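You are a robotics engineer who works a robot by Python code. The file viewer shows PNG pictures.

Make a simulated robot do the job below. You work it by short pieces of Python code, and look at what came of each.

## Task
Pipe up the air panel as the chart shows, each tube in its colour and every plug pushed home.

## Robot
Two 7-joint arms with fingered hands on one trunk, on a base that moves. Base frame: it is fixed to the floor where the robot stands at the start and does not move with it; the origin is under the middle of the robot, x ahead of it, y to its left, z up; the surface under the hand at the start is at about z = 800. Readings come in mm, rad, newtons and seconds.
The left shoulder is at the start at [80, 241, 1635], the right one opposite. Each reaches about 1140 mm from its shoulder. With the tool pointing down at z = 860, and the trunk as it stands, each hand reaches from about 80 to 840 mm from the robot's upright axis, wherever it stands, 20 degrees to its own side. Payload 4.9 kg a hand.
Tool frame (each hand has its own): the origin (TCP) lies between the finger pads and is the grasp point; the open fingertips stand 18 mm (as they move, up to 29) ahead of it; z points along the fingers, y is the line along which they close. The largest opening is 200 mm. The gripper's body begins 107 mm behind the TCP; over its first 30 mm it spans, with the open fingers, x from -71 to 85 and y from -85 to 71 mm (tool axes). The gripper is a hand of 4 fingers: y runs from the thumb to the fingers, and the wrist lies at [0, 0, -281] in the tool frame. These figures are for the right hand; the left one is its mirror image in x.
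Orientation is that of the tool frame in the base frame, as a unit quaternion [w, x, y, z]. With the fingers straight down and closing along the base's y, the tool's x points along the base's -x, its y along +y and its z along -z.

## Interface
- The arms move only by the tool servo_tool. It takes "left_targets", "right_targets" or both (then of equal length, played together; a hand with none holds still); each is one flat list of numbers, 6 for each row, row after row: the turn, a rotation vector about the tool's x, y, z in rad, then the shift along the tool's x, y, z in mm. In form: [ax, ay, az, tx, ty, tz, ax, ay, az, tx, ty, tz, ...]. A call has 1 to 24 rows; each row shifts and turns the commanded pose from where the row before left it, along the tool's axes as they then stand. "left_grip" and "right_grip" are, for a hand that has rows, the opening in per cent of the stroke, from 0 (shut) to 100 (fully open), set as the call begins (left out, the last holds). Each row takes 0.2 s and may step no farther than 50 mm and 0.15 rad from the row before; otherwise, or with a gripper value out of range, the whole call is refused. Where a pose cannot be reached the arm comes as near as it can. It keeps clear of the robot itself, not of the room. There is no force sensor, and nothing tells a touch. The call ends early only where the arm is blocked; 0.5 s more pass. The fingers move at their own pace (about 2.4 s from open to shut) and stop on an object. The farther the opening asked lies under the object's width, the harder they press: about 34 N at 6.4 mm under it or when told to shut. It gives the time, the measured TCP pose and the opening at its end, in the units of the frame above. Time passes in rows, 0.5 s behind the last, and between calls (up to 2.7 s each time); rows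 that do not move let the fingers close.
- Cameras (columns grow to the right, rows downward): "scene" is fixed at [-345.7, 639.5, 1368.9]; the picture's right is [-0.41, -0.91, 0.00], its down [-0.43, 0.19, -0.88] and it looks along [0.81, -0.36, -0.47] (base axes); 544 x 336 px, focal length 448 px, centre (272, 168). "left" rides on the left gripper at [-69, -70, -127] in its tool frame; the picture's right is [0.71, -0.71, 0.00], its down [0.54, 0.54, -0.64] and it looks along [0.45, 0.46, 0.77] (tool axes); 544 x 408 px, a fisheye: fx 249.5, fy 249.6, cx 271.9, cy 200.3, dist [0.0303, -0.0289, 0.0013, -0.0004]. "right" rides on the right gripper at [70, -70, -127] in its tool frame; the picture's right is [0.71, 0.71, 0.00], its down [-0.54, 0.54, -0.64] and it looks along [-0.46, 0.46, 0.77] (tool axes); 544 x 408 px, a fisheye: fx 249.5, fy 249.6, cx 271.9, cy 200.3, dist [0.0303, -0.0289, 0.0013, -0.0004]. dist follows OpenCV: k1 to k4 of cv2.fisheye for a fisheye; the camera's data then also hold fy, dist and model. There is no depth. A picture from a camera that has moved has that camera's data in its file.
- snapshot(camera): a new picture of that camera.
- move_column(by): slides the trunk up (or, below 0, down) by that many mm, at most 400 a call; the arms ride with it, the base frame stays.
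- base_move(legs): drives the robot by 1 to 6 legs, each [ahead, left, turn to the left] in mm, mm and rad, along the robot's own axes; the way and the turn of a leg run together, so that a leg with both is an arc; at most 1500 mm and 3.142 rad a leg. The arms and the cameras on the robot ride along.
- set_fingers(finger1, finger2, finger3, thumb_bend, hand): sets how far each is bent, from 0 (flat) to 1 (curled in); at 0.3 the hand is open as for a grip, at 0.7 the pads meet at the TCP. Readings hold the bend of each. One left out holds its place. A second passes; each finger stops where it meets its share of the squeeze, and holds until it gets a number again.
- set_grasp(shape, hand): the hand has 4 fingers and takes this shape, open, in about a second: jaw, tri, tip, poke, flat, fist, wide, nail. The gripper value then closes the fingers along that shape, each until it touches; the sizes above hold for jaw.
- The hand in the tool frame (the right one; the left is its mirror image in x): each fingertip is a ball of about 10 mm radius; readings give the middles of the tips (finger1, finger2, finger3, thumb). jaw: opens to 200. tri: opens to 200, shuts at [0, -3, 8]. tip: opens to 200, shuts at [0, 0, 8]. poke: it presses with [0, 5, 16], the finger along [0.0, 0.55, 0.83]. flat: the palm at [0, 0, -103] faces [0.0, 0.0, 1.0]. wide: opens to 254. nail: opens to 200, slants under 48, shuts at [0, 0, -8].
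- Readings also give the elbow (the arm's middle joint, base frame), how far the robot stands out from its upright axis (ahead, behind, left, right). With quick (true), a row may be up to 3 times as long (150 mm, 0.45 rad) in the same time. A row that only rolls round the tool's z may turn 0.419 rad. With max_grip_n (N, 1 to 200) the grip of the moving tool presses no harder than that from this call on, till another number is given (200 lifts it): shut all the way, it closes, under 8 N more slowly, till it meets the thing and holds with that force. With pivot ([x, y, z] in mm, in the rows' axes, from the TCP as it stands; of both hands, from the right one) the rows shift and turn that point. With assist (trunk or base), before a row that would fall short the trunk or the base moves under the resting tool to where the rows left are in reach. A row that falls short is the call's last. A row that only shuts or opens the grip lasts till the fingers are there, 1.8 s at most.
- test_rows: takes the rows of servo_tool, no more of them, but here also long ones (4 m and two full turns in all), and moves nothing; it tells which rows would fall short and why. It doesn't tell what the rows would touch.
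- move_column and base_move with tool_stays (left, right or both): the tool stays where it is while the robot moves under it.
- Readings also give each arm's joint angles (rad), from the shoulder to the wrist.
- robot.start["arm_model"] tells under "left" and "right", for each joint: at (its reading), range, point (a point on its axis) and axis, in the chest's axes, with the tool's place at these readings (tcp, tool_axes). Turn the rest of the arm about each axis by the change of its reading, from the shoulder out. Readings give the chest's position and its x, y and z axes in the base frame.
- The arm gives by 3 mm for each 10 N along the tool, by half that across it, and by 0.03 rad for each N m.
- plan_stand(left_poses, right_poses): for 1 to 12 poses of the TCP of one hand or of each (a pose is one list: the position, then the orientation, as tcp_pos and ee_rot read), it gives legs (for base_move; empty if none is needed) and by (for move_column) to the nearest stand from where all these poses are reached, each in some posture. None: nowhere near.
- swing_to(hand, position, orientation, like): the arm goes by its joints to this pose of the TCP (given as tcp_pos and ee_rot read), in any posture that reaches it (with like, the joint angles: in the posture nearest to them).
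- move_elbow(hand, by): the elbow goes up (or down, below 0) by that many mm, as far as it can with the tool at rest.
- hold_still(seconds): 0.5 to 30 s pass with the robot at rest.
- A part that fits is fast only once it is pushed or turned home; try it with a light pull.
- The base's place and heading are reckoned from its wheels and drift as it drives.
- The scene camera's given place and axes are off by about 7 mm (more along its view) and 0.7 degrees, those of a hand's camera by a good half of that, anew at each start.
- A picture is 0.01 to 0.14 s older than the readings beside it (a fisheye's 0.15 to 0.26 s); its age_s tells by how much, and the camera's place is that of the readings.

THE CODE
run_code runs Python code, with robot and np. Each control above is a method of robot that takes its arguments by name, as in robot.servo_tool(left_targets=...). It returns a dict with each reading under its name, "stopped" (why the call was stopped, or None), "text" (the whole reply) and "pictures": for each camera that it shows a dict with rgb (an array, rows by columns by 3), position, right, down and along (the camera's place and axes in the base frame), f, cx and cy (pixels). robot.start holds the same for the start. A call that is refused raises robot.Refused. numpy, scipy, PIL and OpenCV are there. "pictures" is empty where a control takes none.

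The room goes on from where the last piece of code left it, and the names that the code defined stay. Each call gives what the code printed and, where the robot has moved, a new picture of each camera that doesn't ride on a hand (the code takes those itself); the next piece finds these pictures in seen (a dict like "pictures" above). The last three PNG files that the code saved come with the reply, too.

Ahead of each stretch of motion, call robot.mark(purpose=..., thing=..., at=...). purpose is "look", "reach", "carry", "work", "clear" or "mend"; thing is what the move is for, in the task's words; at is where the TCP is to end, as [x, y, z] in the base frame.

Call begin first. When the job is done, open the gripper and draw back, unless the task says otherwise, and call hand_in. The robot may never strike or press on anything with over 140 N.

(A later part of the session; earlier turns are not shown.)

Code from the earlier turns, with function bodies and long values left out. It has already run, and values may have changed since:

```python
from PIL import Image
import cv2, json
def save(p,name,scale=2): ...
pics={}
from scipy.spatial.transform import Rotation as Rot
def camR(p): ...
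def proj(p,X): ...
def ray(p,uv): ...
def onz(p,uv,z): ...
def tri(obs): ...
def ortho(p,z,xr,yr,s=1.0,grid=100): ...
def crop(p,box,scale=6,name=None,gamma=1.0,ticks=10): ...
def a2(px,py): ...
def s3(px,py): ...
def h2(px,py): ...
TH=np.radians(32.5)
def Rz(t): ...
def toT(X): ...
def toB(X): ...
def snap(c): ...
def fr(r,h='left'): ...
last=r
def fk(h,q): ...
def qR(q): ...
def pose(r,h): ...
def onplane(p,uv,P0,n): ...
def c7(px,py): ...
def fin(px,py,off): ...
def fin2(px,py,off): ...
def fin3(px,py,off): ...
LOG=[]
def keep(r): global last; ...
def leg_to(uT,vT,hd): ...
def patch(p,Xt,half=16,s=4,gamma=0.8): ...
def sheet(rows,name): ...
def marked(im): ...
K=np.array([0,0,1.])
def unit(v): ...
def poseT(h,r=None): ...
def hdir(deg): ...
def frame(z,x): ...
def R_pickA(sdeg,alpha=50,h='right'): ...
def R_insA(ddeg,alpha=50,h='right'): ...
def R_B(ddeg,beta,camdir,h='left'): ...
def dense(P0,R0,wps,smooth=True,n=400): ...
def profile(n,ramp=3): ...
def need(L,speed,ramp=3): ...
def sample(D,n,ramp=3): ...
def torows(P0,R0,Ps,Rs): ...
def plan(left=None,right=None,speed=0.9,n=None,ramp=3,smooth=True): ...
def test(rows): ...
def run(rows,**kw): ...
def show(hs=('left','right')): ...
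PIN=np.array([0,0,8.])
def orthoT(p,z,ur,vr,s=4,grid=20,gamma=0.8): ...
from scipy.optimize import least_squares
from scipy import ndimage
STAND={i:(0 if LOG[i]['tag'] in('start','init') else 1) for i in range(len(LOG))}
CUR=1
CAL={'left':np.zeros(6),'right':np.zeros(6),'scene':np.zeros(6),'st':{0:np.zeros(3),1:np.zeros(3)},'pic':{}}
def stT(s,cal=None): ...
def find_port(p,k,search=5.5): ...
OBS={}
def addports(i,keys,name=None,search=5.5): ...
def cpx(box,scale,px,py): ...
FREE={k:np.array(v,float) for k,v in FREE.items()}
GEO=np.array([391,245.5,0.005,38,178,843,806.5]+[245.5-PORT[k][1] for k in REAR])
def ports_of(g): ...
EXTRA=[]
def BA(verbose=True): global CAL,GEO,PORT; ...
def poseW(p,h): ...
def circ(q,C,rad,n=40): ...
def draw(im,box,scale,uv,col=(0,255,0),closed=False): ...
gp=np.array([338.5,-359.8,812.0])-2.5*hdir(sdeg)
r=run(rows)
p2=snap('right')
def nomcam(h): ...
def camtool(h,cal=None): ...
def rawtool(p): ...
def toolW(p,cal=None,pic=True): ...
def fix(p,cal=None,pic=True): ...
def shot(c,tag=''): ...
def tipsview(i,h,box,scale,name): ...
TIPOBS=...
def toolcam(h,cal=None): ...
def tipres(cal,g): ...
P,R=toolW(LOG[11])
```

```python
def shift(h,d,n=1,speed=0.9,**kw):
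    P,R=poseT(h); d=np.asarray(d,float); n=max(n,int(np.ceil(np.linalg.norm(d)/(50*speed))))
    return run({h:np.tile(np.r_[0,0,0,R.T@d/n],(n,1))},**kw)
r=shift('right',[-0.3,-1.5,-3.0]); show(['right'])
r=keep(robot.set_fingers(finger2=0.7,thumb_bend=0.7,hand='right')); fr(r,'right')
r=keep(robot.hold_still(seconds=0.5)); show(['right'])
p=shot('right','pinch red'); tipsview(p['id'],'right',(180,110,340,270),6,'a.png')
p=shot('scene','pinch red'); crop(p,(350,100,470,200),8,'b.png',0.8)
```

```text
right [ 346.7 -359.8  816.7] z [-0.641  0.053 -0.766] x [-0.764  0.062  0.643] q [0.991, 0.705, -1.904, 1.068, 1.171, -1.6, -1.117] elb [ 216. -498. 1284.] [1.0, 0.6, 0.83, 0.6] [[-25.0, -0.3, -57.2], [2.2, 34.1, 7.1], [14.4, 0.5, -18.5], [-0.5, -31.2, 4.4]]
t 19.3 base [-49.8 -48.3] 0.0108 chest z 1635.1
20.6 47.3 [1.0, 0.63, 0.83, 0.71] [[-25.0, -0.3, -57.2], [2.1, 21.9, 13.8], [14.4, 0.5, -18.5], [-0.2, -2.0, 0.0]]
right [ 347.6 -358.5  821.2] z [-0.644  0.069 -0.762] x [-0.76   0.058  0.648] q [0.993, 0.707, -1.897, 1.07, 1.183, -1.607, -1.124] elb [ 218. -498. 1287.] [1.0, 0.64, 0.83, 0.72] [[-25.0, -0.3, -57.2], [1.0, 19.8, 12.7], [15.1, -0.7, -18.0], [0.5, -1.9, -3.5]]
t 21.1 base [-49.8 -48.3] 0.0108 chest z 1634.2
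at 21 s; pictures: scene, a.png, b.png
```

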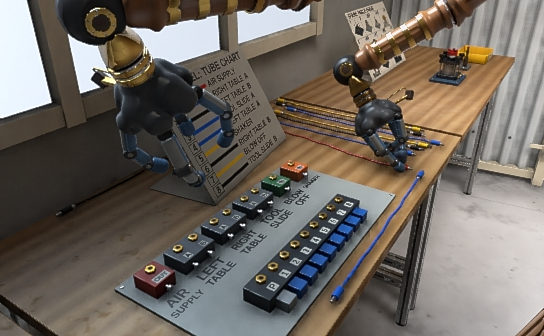

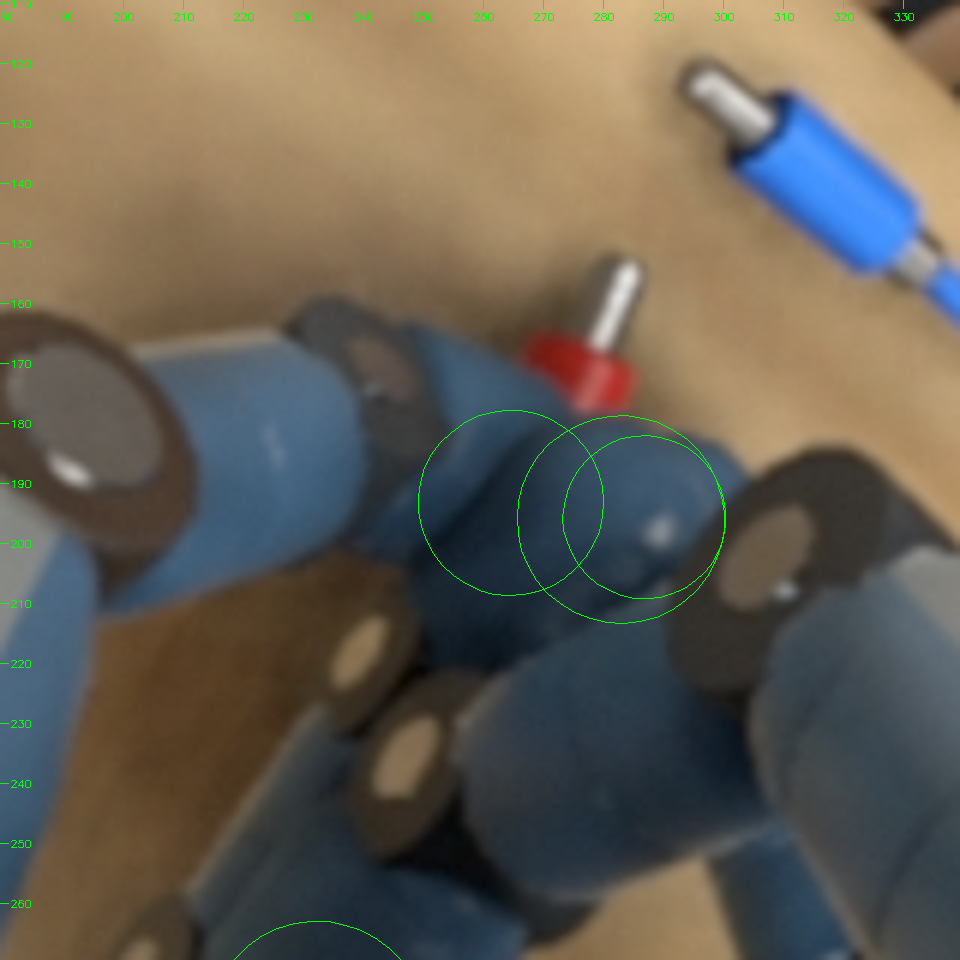

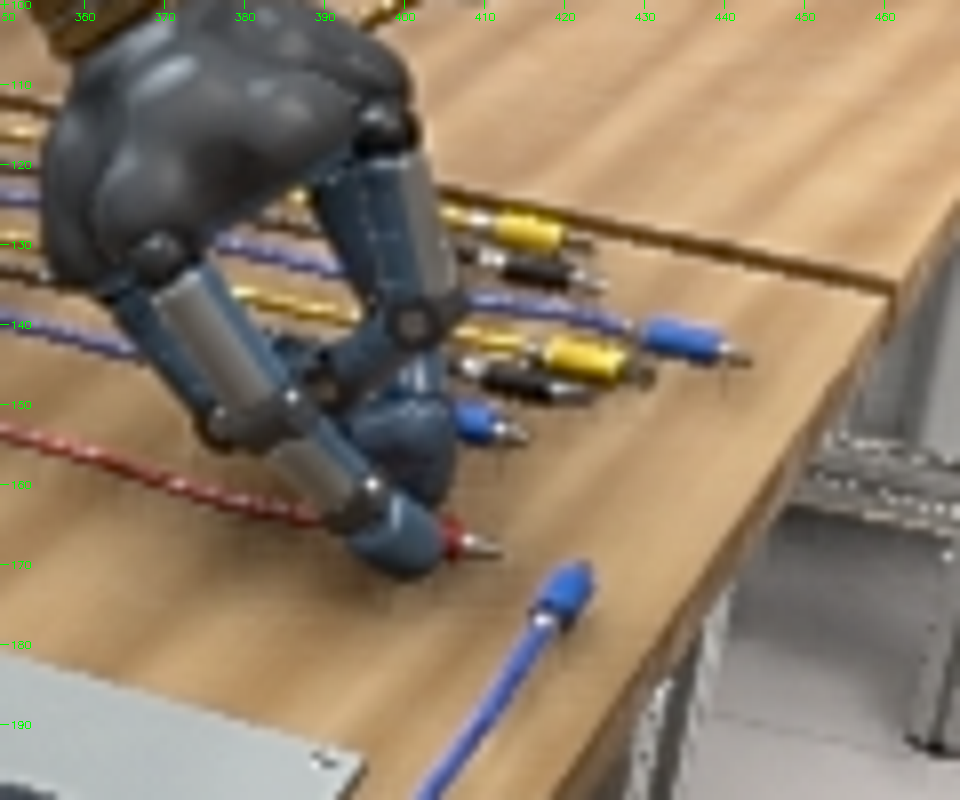

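```python
robot.mark(purpose="mend",thing="red tube's near plug",at=toB(gp).round().tolist())
r=keep(robot.set_fingers(finger2=0.61,thumb_bend=0.61,finger3=0.81,hand='right')); fr(r,'right')
r=shift('right',[0,0,1.5]); show(['right'])
p=shot('right','reopen red'); tipsview(p['id'],'right',(180,110,340,270),6,'a.png')
P,R=toolW(p); print('pinch',toT(P+R@PIN).round(1))
p=shot('scene','reopen red'); crop(p,(350,100,470,200),8,'b.png',0.8)
```

```text
22.6 58.5 [1.0, 0.63, 0.81, 0.62] [[-25.0, -0.3, -57.2], [2.1, 25.9, 11.2], [11.0, 0.0, -11.6], [-0.2, -29.3, 6.0]]
right [ 346.4 -362.7  820.6] z [-0.646  0.054 -0.761] x [-0.759  0.059  0.649] q [0.997, 0.71, -1.904, 1.075, 1.175, -1.611, -1.119] elb [ 215. -500. 1289.] [1.0, 0.62, 0.81, 0.62] [[-25.0, -0.3, -57.2], [0.5, 24.0, 11.8], [11.0, 0.0, -11.6], [-0.2, -29.3, 6.0]]
t 23.3 base [-49.8 -48.3] 0.0108 chest z 1634.6
pinch [ 341.5 -362.2  815.4]
at 23 s; pictures: scene, a.png, b.png
```

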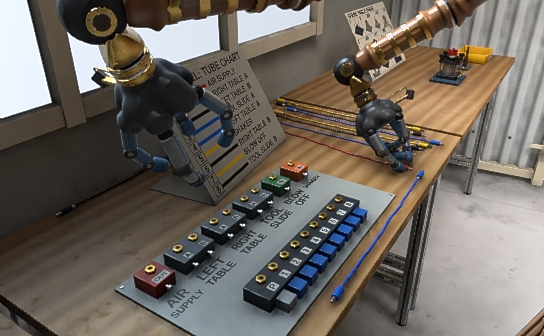

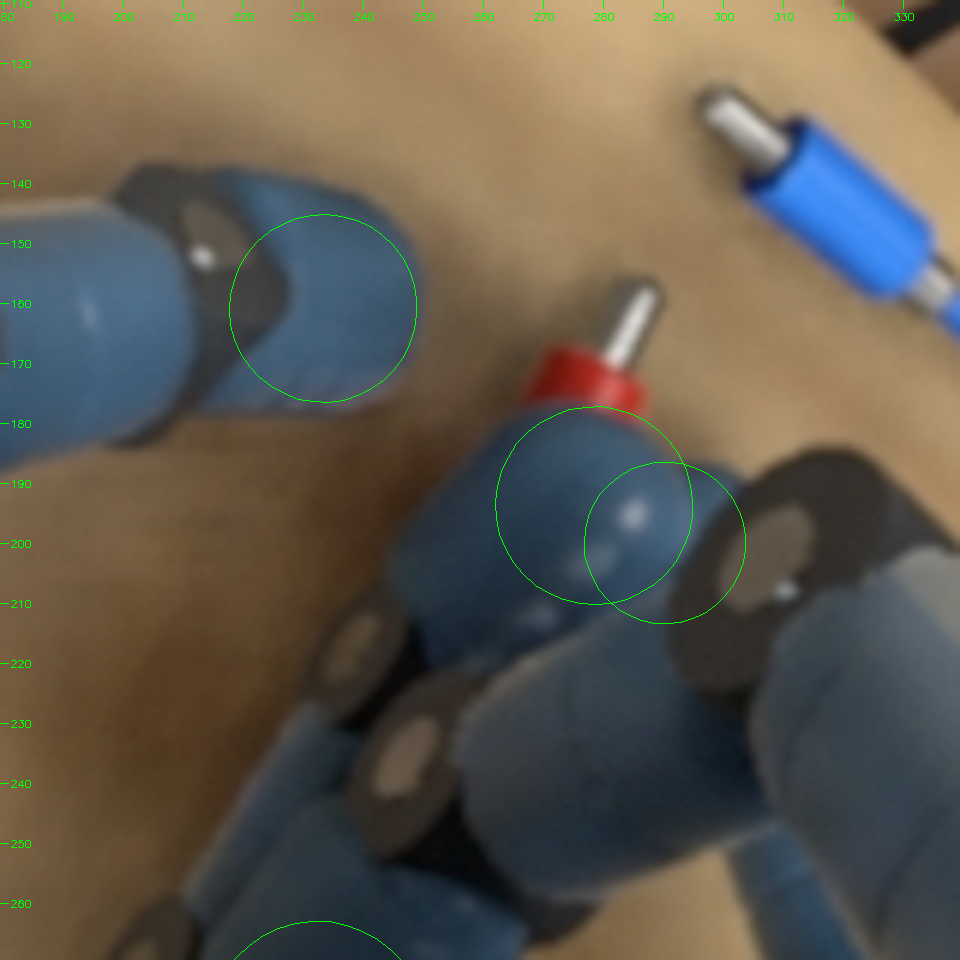

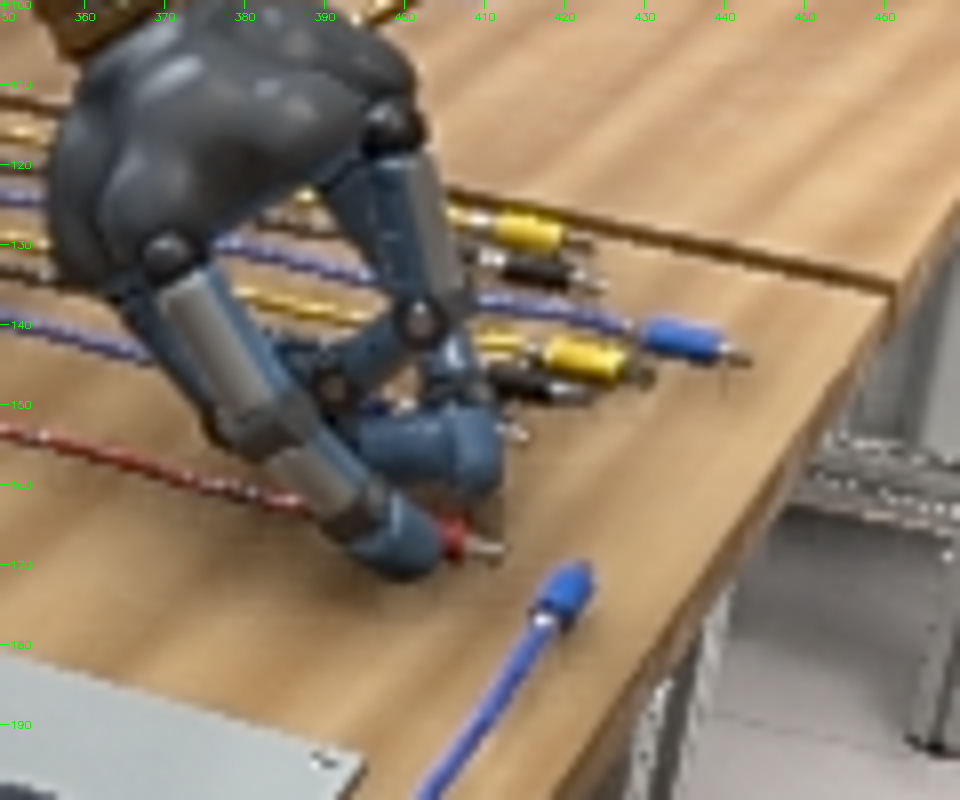

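```python
q=fix(LOG[-2]); 
a=toT(onz(q,cpx((180,110),6,642,287),808)); b=toT(onz(q,cpx((180,110),6,592,372),808)); print(a.round(1),b.round(1),np.degrees(np.arctan2(*(a-b)[[1,0]])))
Image.fromarray(orthoT(q,808,(290,400),(-400,-310),8,10)).save('c.png')
q=fix(LOG[-1]); print(toT(onz(q,cpx((350,100),8,503,550),808)),toT(onz(q,cpx((350,100),8,290,502),805)),toT(onz(q,cpx((350,100),8,100,455),804)))
```

```text
[ 314.4 -355.5  808. ] [ 327.1 -355.8  808. ] 178.88270680618058
[ 313.96100406 -354.71325752  808.        ] [ 387.22714238 -355.17210188  805.        ] [ 456.5676103 -355.1454179  804.       ]
at 23 s; pictures: c.png
```

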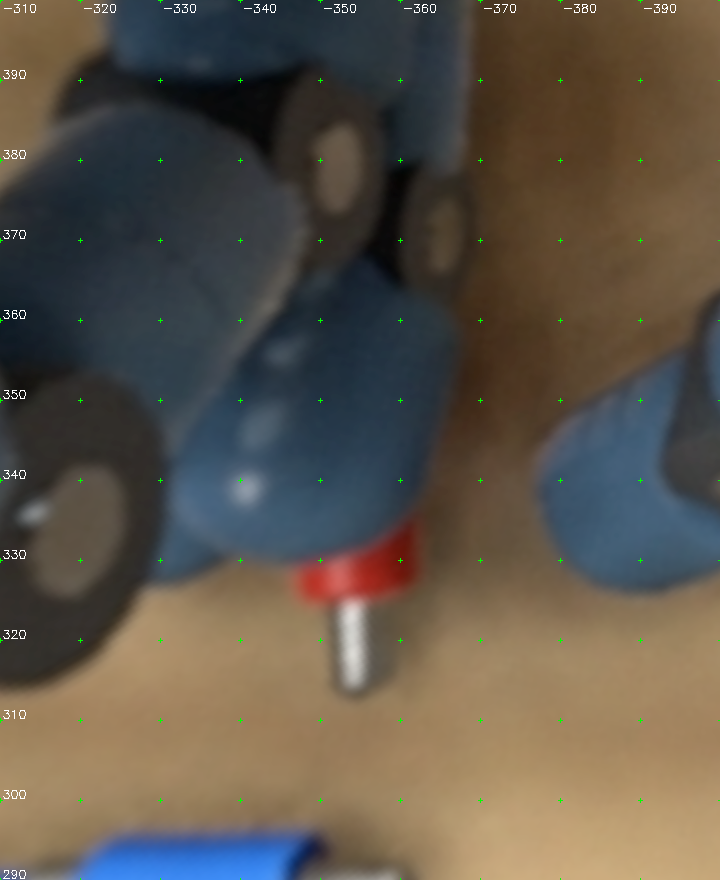

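```python
P,R=poseT('right')
row=np.r_[R.T@np.array([0,0,np.radians(3.5)]),R.T@np.array([0.8,4.8,3.0])]
r=run({'right':row[None]}); show(['right'])
p=shot('right','recentre red'); tipsview(p['id'],'right',(180,110,340,270),6,'a.png')
P,R=toolW(p); print('pinch',toT(P+R@PIN).round(1),[toT(P+R@np.array(t)).round(1) for t in last['right_fingertips']])
```

```text
right [ 349.4 -359.   823.3] z [-0.647  0.02  -0.762] x [-0.762  0.021  0.648] q [0.974, 0.726, -1.929, 1.096, 1.18, -1.611, -1.122] elb [ 224. -501. 1290.] [1.0, 0.6, 0.81, 0.62] [[-25.0, -0.3, -57.2], [-2.3, 31.5, 12.5], [11.0, 0.0, -11.6], [-0.2, -29.3, 6.0]]
t 24.0 base [-49.7 -48.5] 0.0108 chest z 1633.5
pinch [ 343.6 -358.6  817.8] [array([ 404.9, -360.5,  851.2]), array([ 343.3, -327. ,  812.9]), array([ 348. , -358.7,  839.8]), array([ 344.3, -387.9,  819.2])]
at 24 s; pictures: scene, a.png
```

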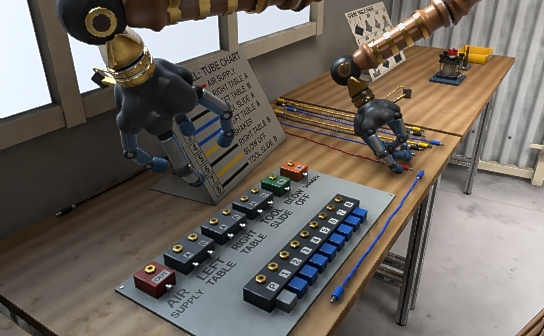

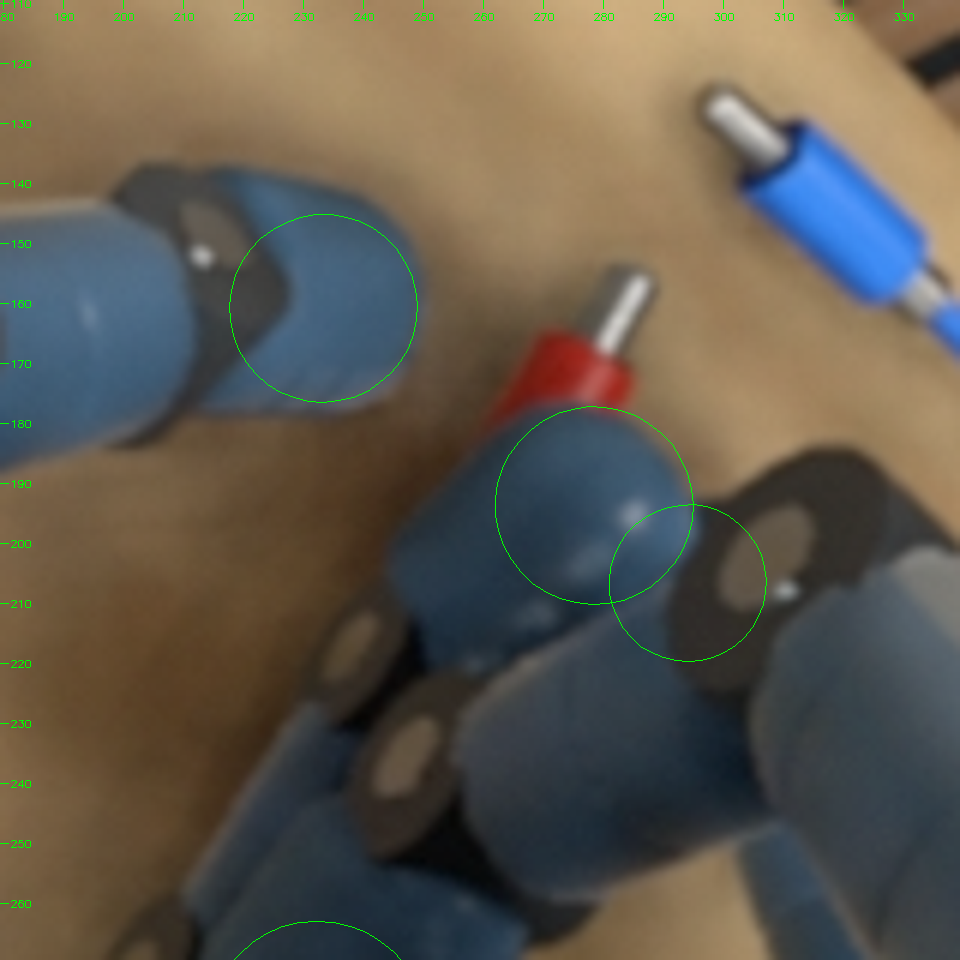

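```python
r=keep(robot.set_fingers(finger2=0.62,thumb_bend=0.62,hand='right')); show(['right'])
p=shot('right','recentre red'); tipsview(p['id'],'right',(180,110,340,270),6,'a.png')
P,R=toolW(p); print('pinch',toT(P+R@PIN).round(1),[toT(P+R@np.array(t)).round(1) for t in last['right_fingertips']])
```

```text
right [ 346.2 -356.1  820.9] z [-0.644  0.013 -0.765] x [-0.765  0.017  0.644] q [0.974, 0.723, -1.934, 1.098, 1.175, -1.604, -1.121] elb [ 221. -503. 1287.] [1.0, 0.62, 0.81, 0.63] [[-25.0, -0.3, -57.2], [-0.4, 30.1, 7.9], [11.0, 0.0, -11.6], [-0.1, -26.2, 6.2]]
t 25.2 base [-49.8 -48.4] 0.0108 chest z 1633.5
pinch [ 341.6 -356.2  815.1] [array([ 402.7, -357.8,  848.8]), array([ 342.6, -326.1,  814.9]), array([ 345.8, -356.3,  837.1]), array([ 342.2, -382.4,  816.4])]
at 25 s; pictures: scene, a.png
```

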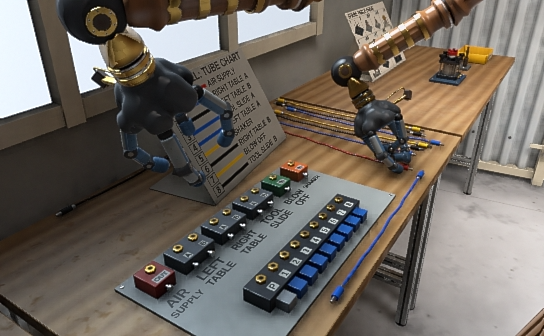

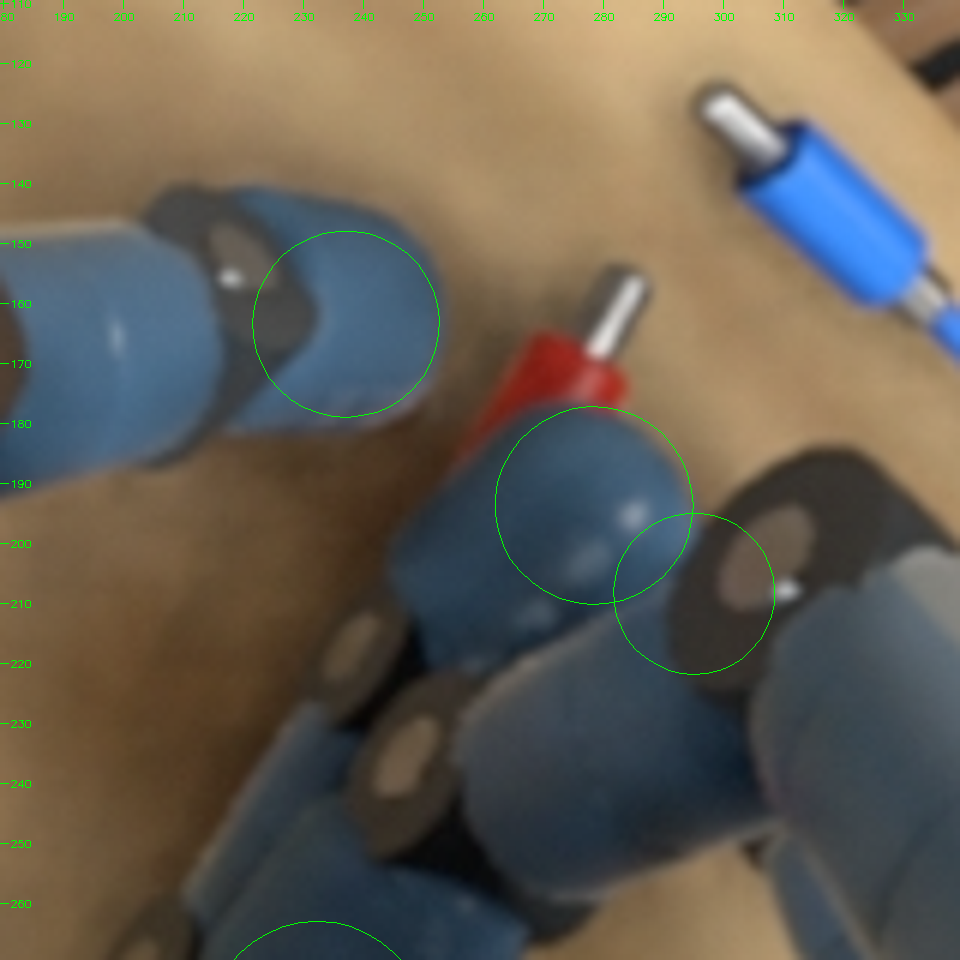

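```python
robot.mark(purpose="reach",thing="red tube's near plug",at=toB([341.5,-355.3,813.6]).round().tolist())
r=shift('right',[0,1.5,-1.5],max_grip_n=12); show(['right'])
r=keep(robot.set_fingers(finger2=0.7,thumb_bend=0.7,hand='right')); fr(r,'right')
r=keep(robot.hold_still(seconds=0.5)); show(['right'])
p=shot('right','pinch red'); tipsview(p['id'],'right',(180,110,340,270),6,'a.png')
P,R=toolW(p); print('pinch',toT(P+R@PIN).round(1),[toT(P+R@np.array(t)).round(1) for t in last['right_fingertips']])
p=shot('scene','pinch red'); crop(p,(350,100,470,200),8,'b.png',0.8)
```

```text
right [ 346.7 -354.7  818.2] z [-0.643  0.015 -0.765] x [-0.765  0.017  0.644] q [0.969, 0.721, -1.93, 1.091, 1.175, -1.602, -1.122] elb [ 225. -494. 1287.] [1.0, 0.62, 0.81, 0.63] [[-25.0, -0.3, -57.2], [-0.4, 30.1, 7.9], [11.0, 0.0, -11.6], [-0.6, -24.0, 4.5]]
t 25.8 base [-49.8 -48.4] 0.0108 chest z 1633.5
27.1 53.1 [1.0, 0.65, 0.81, 0.7] [[-25.0, -0.3, -57.2], [-0.1, 21.1, 8.5], [11.0, 0.0, -11.6], [-0.3, -7.8, 5.3]]
right [ 348.8 -356.3  819. ] z [-0.643  0.015 -0.765] x [-0.765  0.017  0.644] q [0.969, 0.721, -1.93, 1.093, 1.175, -1.602, -1.122] elb [ 226. -497. 1287.] [1.0, 0.65, 0.81, 0.71] [[-25.0, -0.3, -57.2], [0.0, 20.7, 9.2], [11.2, 1.0, -12.1], [-0.6, -5.3, 4.0]]
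t 27.6 base [-49.8 -48.3] 0.0108 chest z 1633.6
pinch [ 342.9 -355.9  814.1] [array([ 404. , -357.6,  847.8]), array([ 342.6, -335.2,  813.2]), array([ 347.3, -355.1,  836.7]), array([ 345.8, -361.3,  816.7])]
at 28 s; pictures: scene, a.png, b.png
```

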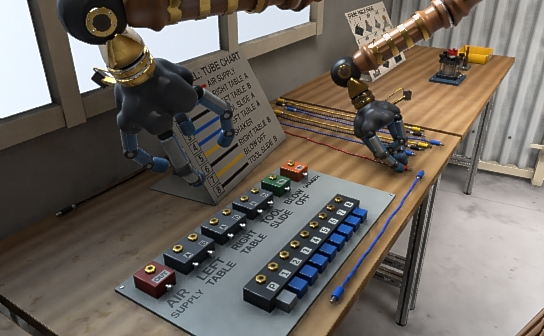

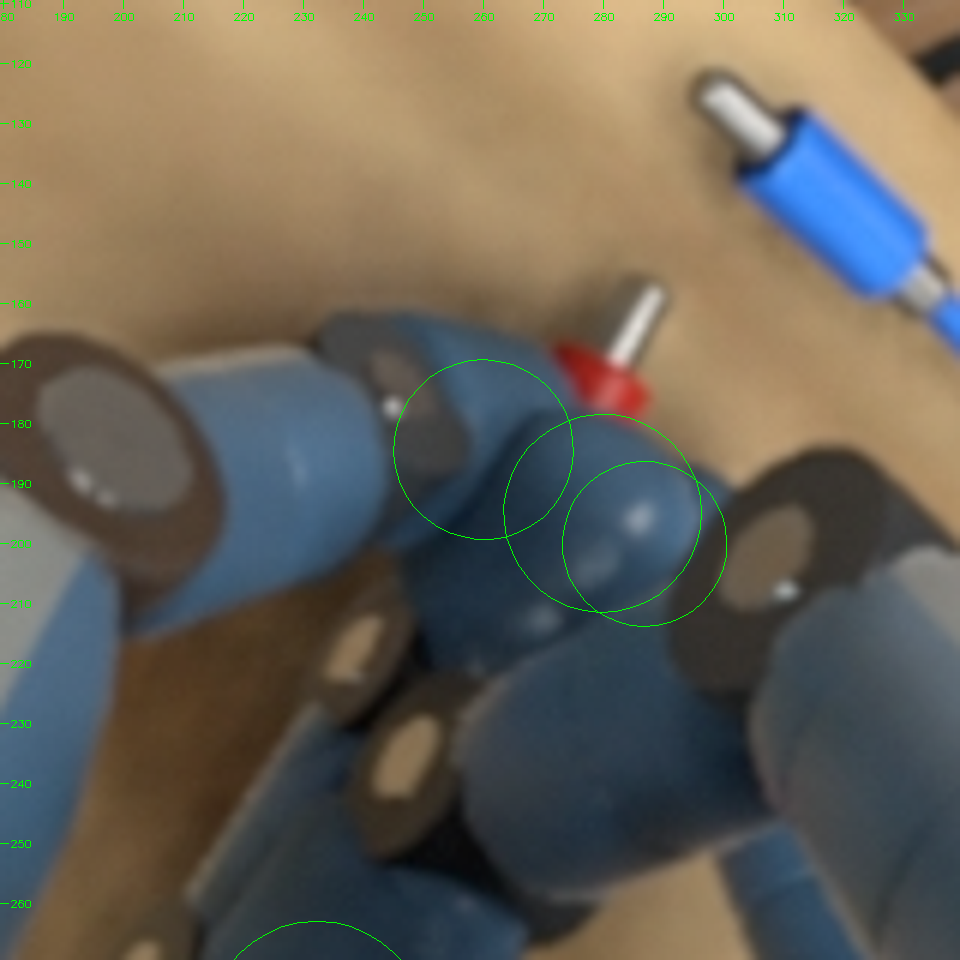

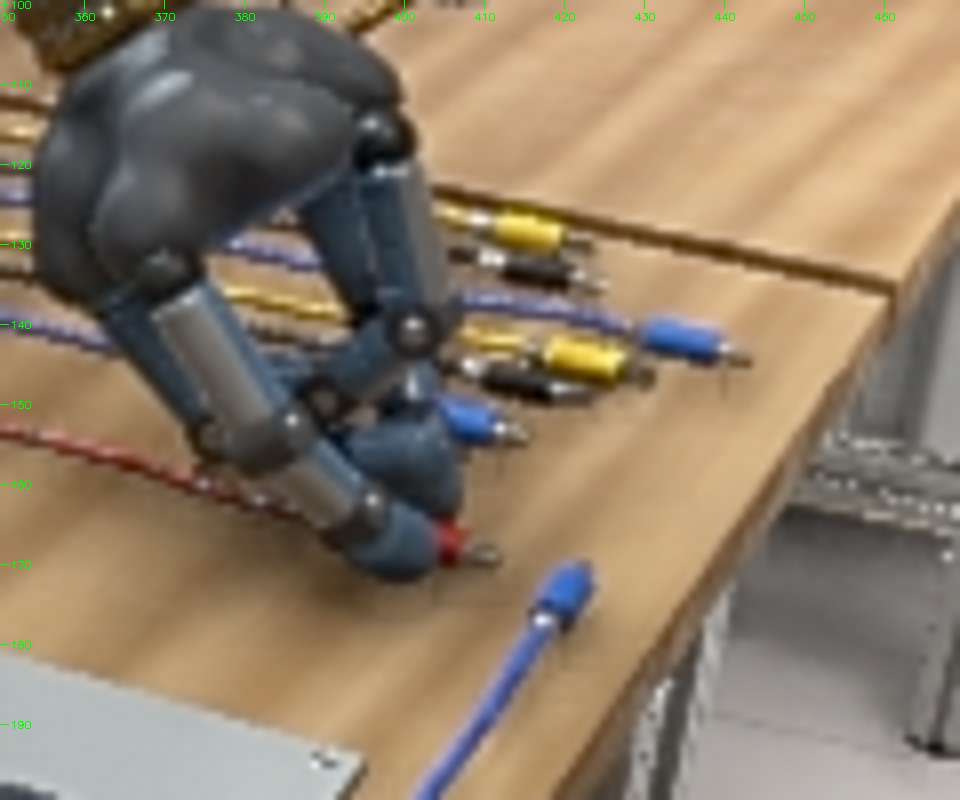

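```python
robot.mark(purpose="carry",thing="red tube",at=toB([346,-355,850]).round().tolist())
r=shift('right',[0,0,28],n=4); show(['right'])
p=shot('right','lift red'); tipsview(p['id'],'right',(180,110,340,270),6,'a.png')
P,R=toolW(p); print('pinch',toT(P+R@PIN).round(1),[toT(P+R@np.array(t)).round(1) for t in last['right_fingertips']])
p=shot('scene','lift red'); crop(p,(330,90,470,200),8,'b.png',0.8)
```

```text
right [ 347.5 -356.6  846.3] z [-0.642  0.012 -0.766] x [-0.766  0.016  0.642] q [1.028, 0.745, -1.948, 1.199, 1.173, -1.651, -1.075] elb [ 213. -517. 1293.] [1.0, 0.66, 0.81, 0.7] [[-25.0, -0.3, -57.2], [-0.2, 18.1, 9.2], [10.8, 0.0, -12.7], [-0.6, -5.3, 4.0]]
t 28.9 base [-49.8 -48.4] 0.0108 chest z 1634.1
pinch [ 342.4 -356.2  841.1] [array([ 403.4, -357.7,  875. ]), array([ 342.1, -338.1,  840. ]), array([ 347.4, -356.3,  863.9]), array([ 345.3, -361.6,  843.8])]
at 29 s; pictures: scene, a.png, b.png
```

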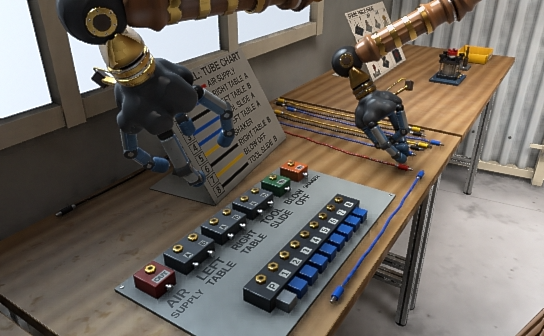

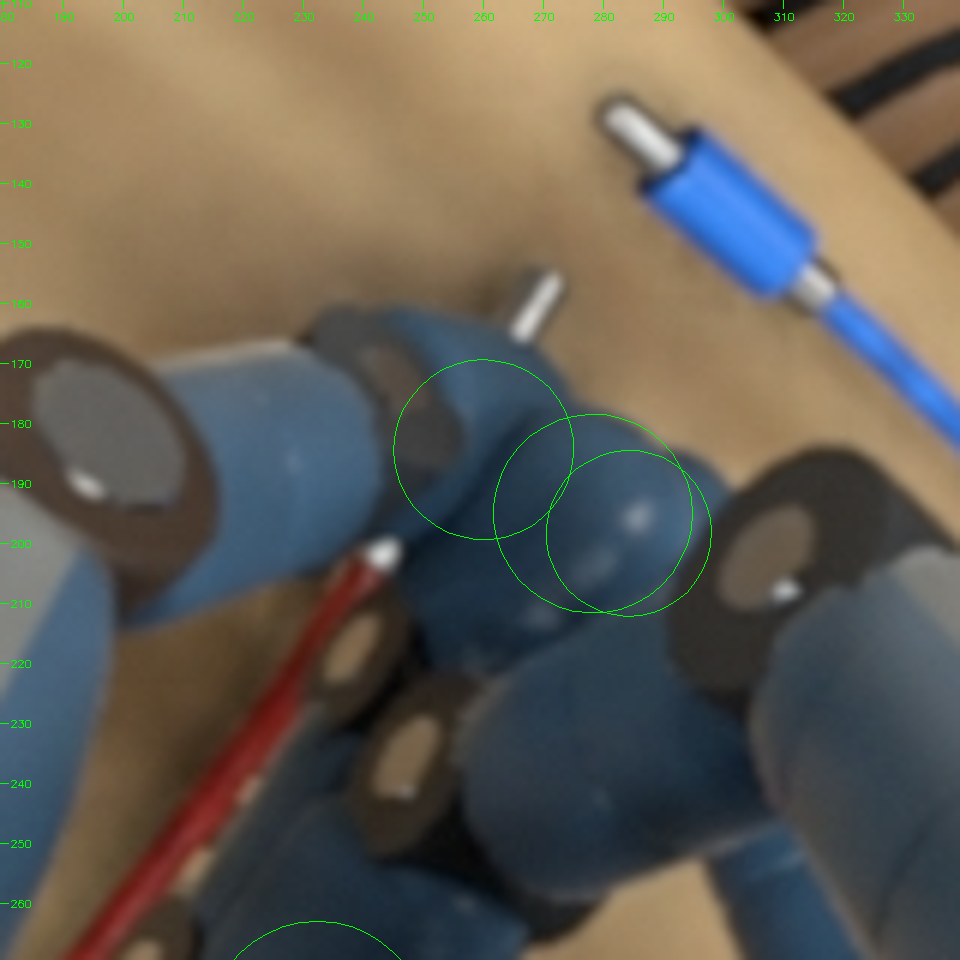

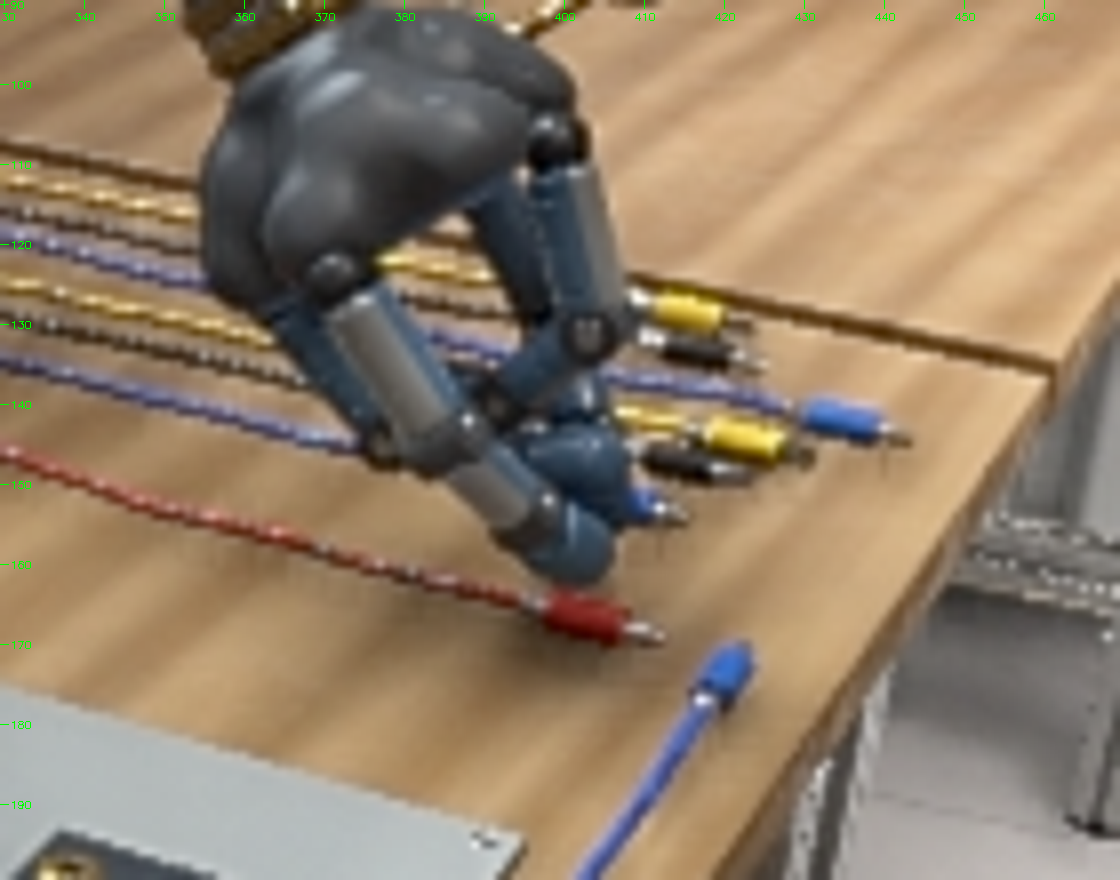

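```python
def R_down(xdeg): return frame(-K,hdir(xdeg))
robot.mark(purpose="mend",thing="red tube's near plug",at=toB([340,-352,850]).round().tolist())
rows=plan(right=[(np.array([340,-352,865.]),R_down(179))]); 
r=run(rows,max_grip_n=5)
r=keep(robot.set_grasp(shape='nail',hand='right')); fr(r,'right')
p=shot('right','nail open'); save(p,'a.png')
show(['right'])
```

```text
31.7 192.8 [0.0, 0.3, 0.0, 0.32] [[140.3, -0.2, -7.6], [0.8, 107.1, 8.6], [-140.6, 0.2, -8.4], [0.1, -108.5, 9.2]]
right [ 339.3 -351.5  865.6] z [-0.007  0.004 -1.   ] x [-1.     0.016  0.007] q [1.56, 0.869, -2.388, 1.866, 0.593, -1.22, -0.74] elb [  62. -608. 1322.] [0.0, 0.3, 0.0, 0.32] [[140.3, -0.2, -7.6], [0.8, 107.1, 8.6], [-140.6, 0.2, -8.4], [0.1, -108.5, 9.2]]
t 31.7 base [-49.8 -48.4] 0.0108 chest z 1633.9
at 32 s; pictures: scene, a.png
```

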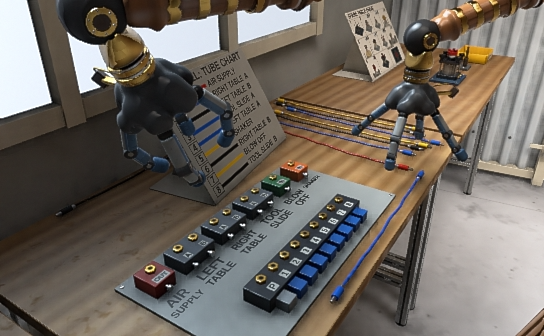

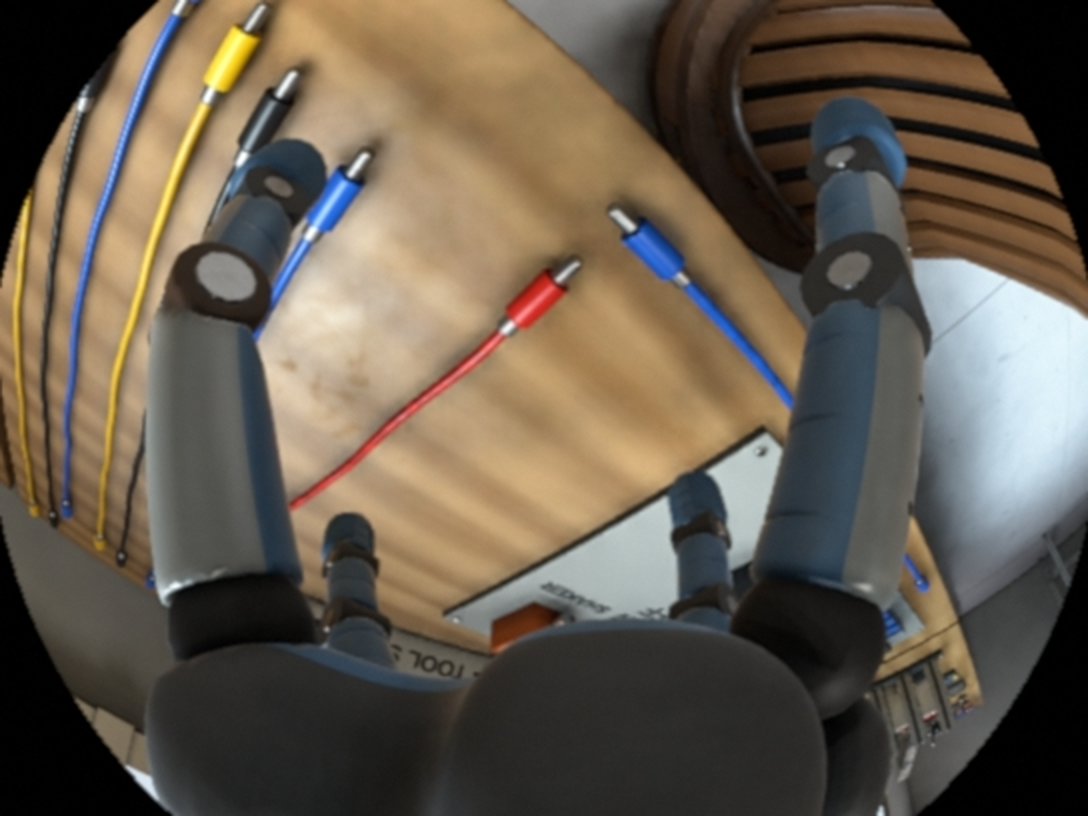

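```python
SL,SR,STL,STR=25.0,6.5,13.0,3.0
def finger_caps(tips):
    caps=[]
    for t in tips:
        t=np.array(t,float); j=len(caps)//3
        caps+=[None]*3
    return caps
def fdirs(h):
    sg=1 if h=='right' else -1
    return [np.array([sg,0,0.]),np.array([0,1.,0]),np.array([-sg,0,0.]),np.array([0,-1.,0])]
def fchain(h,tips):
    out=[]
    for e,t in zip(fdirs(h),tips):
        t=np.array(t,float); r_,z_=t@e,t[2]
        a=np.radians(np.interp(r_,[10,17,36,48,110,140],[55,51,42,33,0,-25])+max(0,6-z_)*2.0*(r_<40))
        D=np.array([r_+26.5*np.sin(a),z_-26.5*np.cos(a)]); B=np.array([57.5,-107.5]); v=D-B; d=min(np.linalg.norm(v),101.4)
        x=(59**2-42.5**2+d*d)/(2*d); y=np.sqrt(max(59**2-x*x,0)); u=v/np.linalg.norm(v); Pp=B+u*x+np.array([u[1],-u[0]])*y
        out.append([e*c[0]+K*c[1] for c in (B,Pp,D,np.array([r_,z_]))])
    return out
def hand_spheres(p,h):
    P,R=toolW(p) if p['cam']==h else poseW(p,h); S_=[]
    for ch in fchain(h,p['r'][h+'_fingertips']):
        for a,b in zip(ch[:-1],ch[1:]):
            for t in np.linspace(0,1,8): S_.append(np.r_[P+R@(a+(b-a)*t),13.0])
    if p['cam']!=h:
        for z in(-150,-200,-250,-290): S_.append(np.r_[P+R@np.array([0,0,z]),75 if z==-150 else 55])
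    return np.array(S_)
def visible(o,X,sph):
    d=X-o; L=np.linalg.norm(d,axis=1); d=d/L[:,None]; c=sph[:,:3]-o; t=d@c.T
    dist2=(c**2).sum(1)[None]-t**2
    return ~((dist2<sph[:,3]**2)&(t>25)&(t<L[:,None]+2)).any(1)
def plug_samples(o,O,s):
    v=O-o; n=unit(np.cross(s,v)); m=np.cross(n,s); X=[];N=[];G=[]   # m: radial, away from the camera
    for sg in(1,-1):
        for a in np.linspace(-SL+2,-2,8): X.append(O+s*a+sg*n*SR); N.append(sg*n); G.append(0)
        for a in np.linspace(2,STL-2.5,5): X.append(O+s*a+sg*n*STR); N.append(sg*n); G.append(1)
    f=np.sign(v@s)  # >0: the stem points away from the camera
    for t in np.radians([-60,-45,-30,30,45,60]):
        X.append(O+SR*(np.sin(t)*n-f*np.cos(t)*m*1)); N.append(s); G.append(2)
        X.append(O-s*SL+SR*(np.sin(t)*n+f*np.cos(t)*m*(1 if abs(t)>0.7 else -1))); N.append(-s); G.append(3)
    for t in np.radians([-25,0,25]): X.append(O+s*STL+(STR-0.7)*(np.sin(t)*n-f*np.cos(t)*m)); N.append(s); G.append(4)
    return np.array(X),np.array(N),np.array(G)
def plug_draw(im,box,scale,q,O,s,col=(0,255,0)):
    o=q['position']; n=unit(np.cross(s,O-o)); m=np.cross(n,s); t=np.linspace(0,2*np.pi,30)[:,None]
    for a,b,r_ in[(-SL,0,SR),(0,STL,STR)]:
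        for sg in(1,-1): draw(im,box,scale,proj(q,np.array([O+s*a+sg*n*r_,O+s*b+sg*n*r_])),col)
        for c in((a,b) if r_>4 else (b,)): draw(im,box,scale,proj(q,O+s*c+r_*(np.cos(t)*n+np.sin(t)*m)),col)
def edges(p,q,O,s,rng,sph):
    X,N,G=plug_samples(q['position'],O,s); uv=proj(q,X); nn=proj(q,X+N*0.5)-uv; nn/=np.linalg.norm(nn,axis=1)[:,None]
    ok=visible(q['position'],X,sph) if sph is not None else np.ones(len(X),bool)
    f=np.sign((O-q['position'])@s)
    if f>0:
        c=abs(unit(O-q['position'])@s); hid=(SR)*c/np.sqrt(1-c*c)*0.9; ok&=~((G==1)&((X-O)@s<hid))
    ok&=~((G==3)&(np.abs((X-O)@unit(np.cross(s,O-q['position'])))<4.3))
    ts=np.arange(-rng,rng+0.01,0.1); img=np.sqrt(np.asarray(p['rgb']).astype(np.float32))
    def samp(off):
        c=uv[:,None]+nn[:,None]*(ts[None,:,None]+off); return np.stack([ndimage.map_coordinates(img[...,k],[c[...,1],c[...,0]],order=3,mode='nearest') for k in range(3)],-1)
    g=np.linalg.norm(samp(0.6)-samp(-0.6),axis=-1)*np.exp(-0.5*(ts/(rng*0.9))**2)
    j=g.argmax(1); ok&=(j>0)&(j<len(ts)-1)&(g.max(1)>0.5)
    return ok,uv+nn*ts[j][:,None],nn,G
def fit_plug(ps,O,s,prior=None,name='a.png',rngs=(4,2.5,1.5,1.5),occl=True,half=45,wG=(1,0.5,0.8,0.5,0.5)):
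    # O: shoulder, s: stem direction, both in the bench frame
    O=toB(O); s=unit(toB(s)); qs=[fix(p) for p in ps]
    sph=[np.vstack([hand_spheres(p,h) for h in('left','right')]) if occl else None for p in ps]
    O0,s0=O.copy(),s.copy(); wG=np.array(wG)
    for rng in rngs:
        E=[edges(p,q,O,s,rng if p['cam']!='scene' else min(rng,1.5),S_) for p,q,S_ in zip(ps,qs,sph)]
        a=unit(np.cross(s,[0.31,0.52,0.79])); b=np.cross(s,a)
        def res(x):
            O1=O+x[:3]; s1=unit(s+a*x[3]+b*x[4]); out=[]
            for q,(ok,t,nn,G) in zip(qs,E):
                X,_,_=plug_samples(q['position'],O1,s1); out.append((((proj(q,X)-t)*nn).sum(1)*wG[G]/0.4)[ok])
            out+=[(O1-O0)/15,(s1-s0)/0.4]
            if prior: out.append(prior(toT(O1),toT(s1)))
            return np.concatenate(out)
        sol=least_squares(res,np.zeros(5),loss='soft_l1',f_scale=1.0); x=sol.x; O=O+x[:3]; s=unit(s+a*x[3]+b*x[4])
    cov=np.linalg.inv(sol.jac.T@sol.jac); ims=[]
    for p,q,(ok,t,nn,G) in zip(ps,qs,E):
        c=proj(q,O-s*6); hf=half if p['cam']!='scene' else 20; sc=max(1,540//(2*hf)); box=(int(c[0])-hf,int(c[1])-hf,int(c[0])+hf,int(c[1])+hf)
        im=crop(p,box,sc,None,0.75); plug_draw(im,box,sc,q,O,s)
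        for uv in t[ok]: cv2.circle(im,tuple(((uv-box[:2]+0.5)*sc).astype(int).tolist()),2,(255,0,255),-1)
        ims.append(cv2.resize(im,(540,540)))
    if name: sheet([ims],name)
    print('plug O',toT(O).round(2),'s',toT(s).round(3),'sd',np.sqrt(np.diag(Rz(-TH)@cov[:3,:3]@Rz(TH))).round(2),np.degrees(np.sqrt(np.diag(cov)[3:])).round(1),'n',[int(e[0].sum()) for e in E],'cost',round(sol.cost,1))
    return toT(O),toT(s)
ZP=807.0
ontable=lambda O,s: np.array([(O[2]-ZP)/0.3,s[2]/0.01])
p=LOG[-1]; q=fix(p); O=toT(onz(q,h2(556,280),ZP)); print(O)
O,s=fit_plug([p],O,hdir(179),ontable); print(np.degrees(np.arctan2(s[1],s[0])))
```

```text
[ 326.5732794  -352.34079396  807.        ]
plug O [ 326.9  -352.48  806.95] s [-0.999 -0.036  0.001] sd [0.23 0.18 0.3 ] [0.7 0.5] n [36] cost 7.0
-177.9244815525254
at 32 s; pictures: a.png
```

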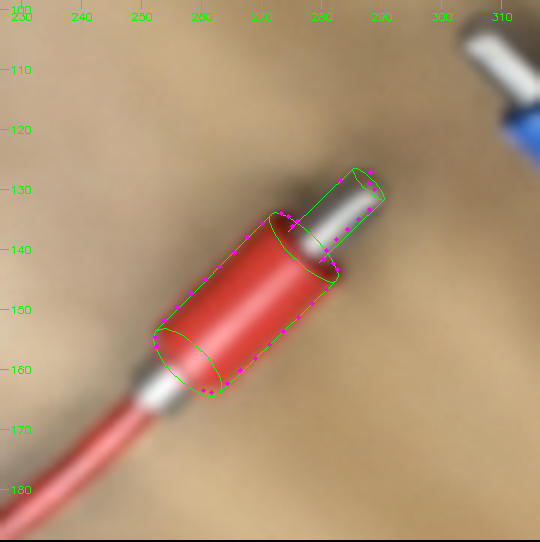

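```python
c=O-s*12.5; xdeg=np.degrees(np.arctan2(s[1],s[0]))
robot.mark(purpose="reach",thing="red tube's near plug",at=toB([c[0],c[1],808]).round().tolist())
r=run(plan(right=[(np.array([c[0],c[1],828.]),R_down(xdeg))],n=11),right_grip=12,max_grip_n=20); show(['right']); print(last['right_gripper_width'])
p=shot('right','nail narrow'); tipsview(p['id'],'right',(180,110,340,270),6,'a.png')
p=shot('scene','nail narrow'); crop(p,(330,80,490,200),7,'b.png',0.8)
```

```text
right [ 340.7 -351.6  828.8] z [-0.001 -0.002 -1.   ] x [-0.999 -0.034  0.001] q [1.539, 0.836, -2.409, 1.768, 0.571, -1.148, -0.796] elb [  70. -596. 1312.] [0.0, 0.7, 0.0, 0.55] [[140.6, -0.2, -8.4], [0.3, 23.6, -7.6], [-145.6, 0.3, -13.4], [-0.6, -30.3, -7.2]]
t 34.5 base [-49.8 -48.4] 0.0108 chest z 1633.6
41.1
at 35 s; pictures: scene, a.png, b.png
```

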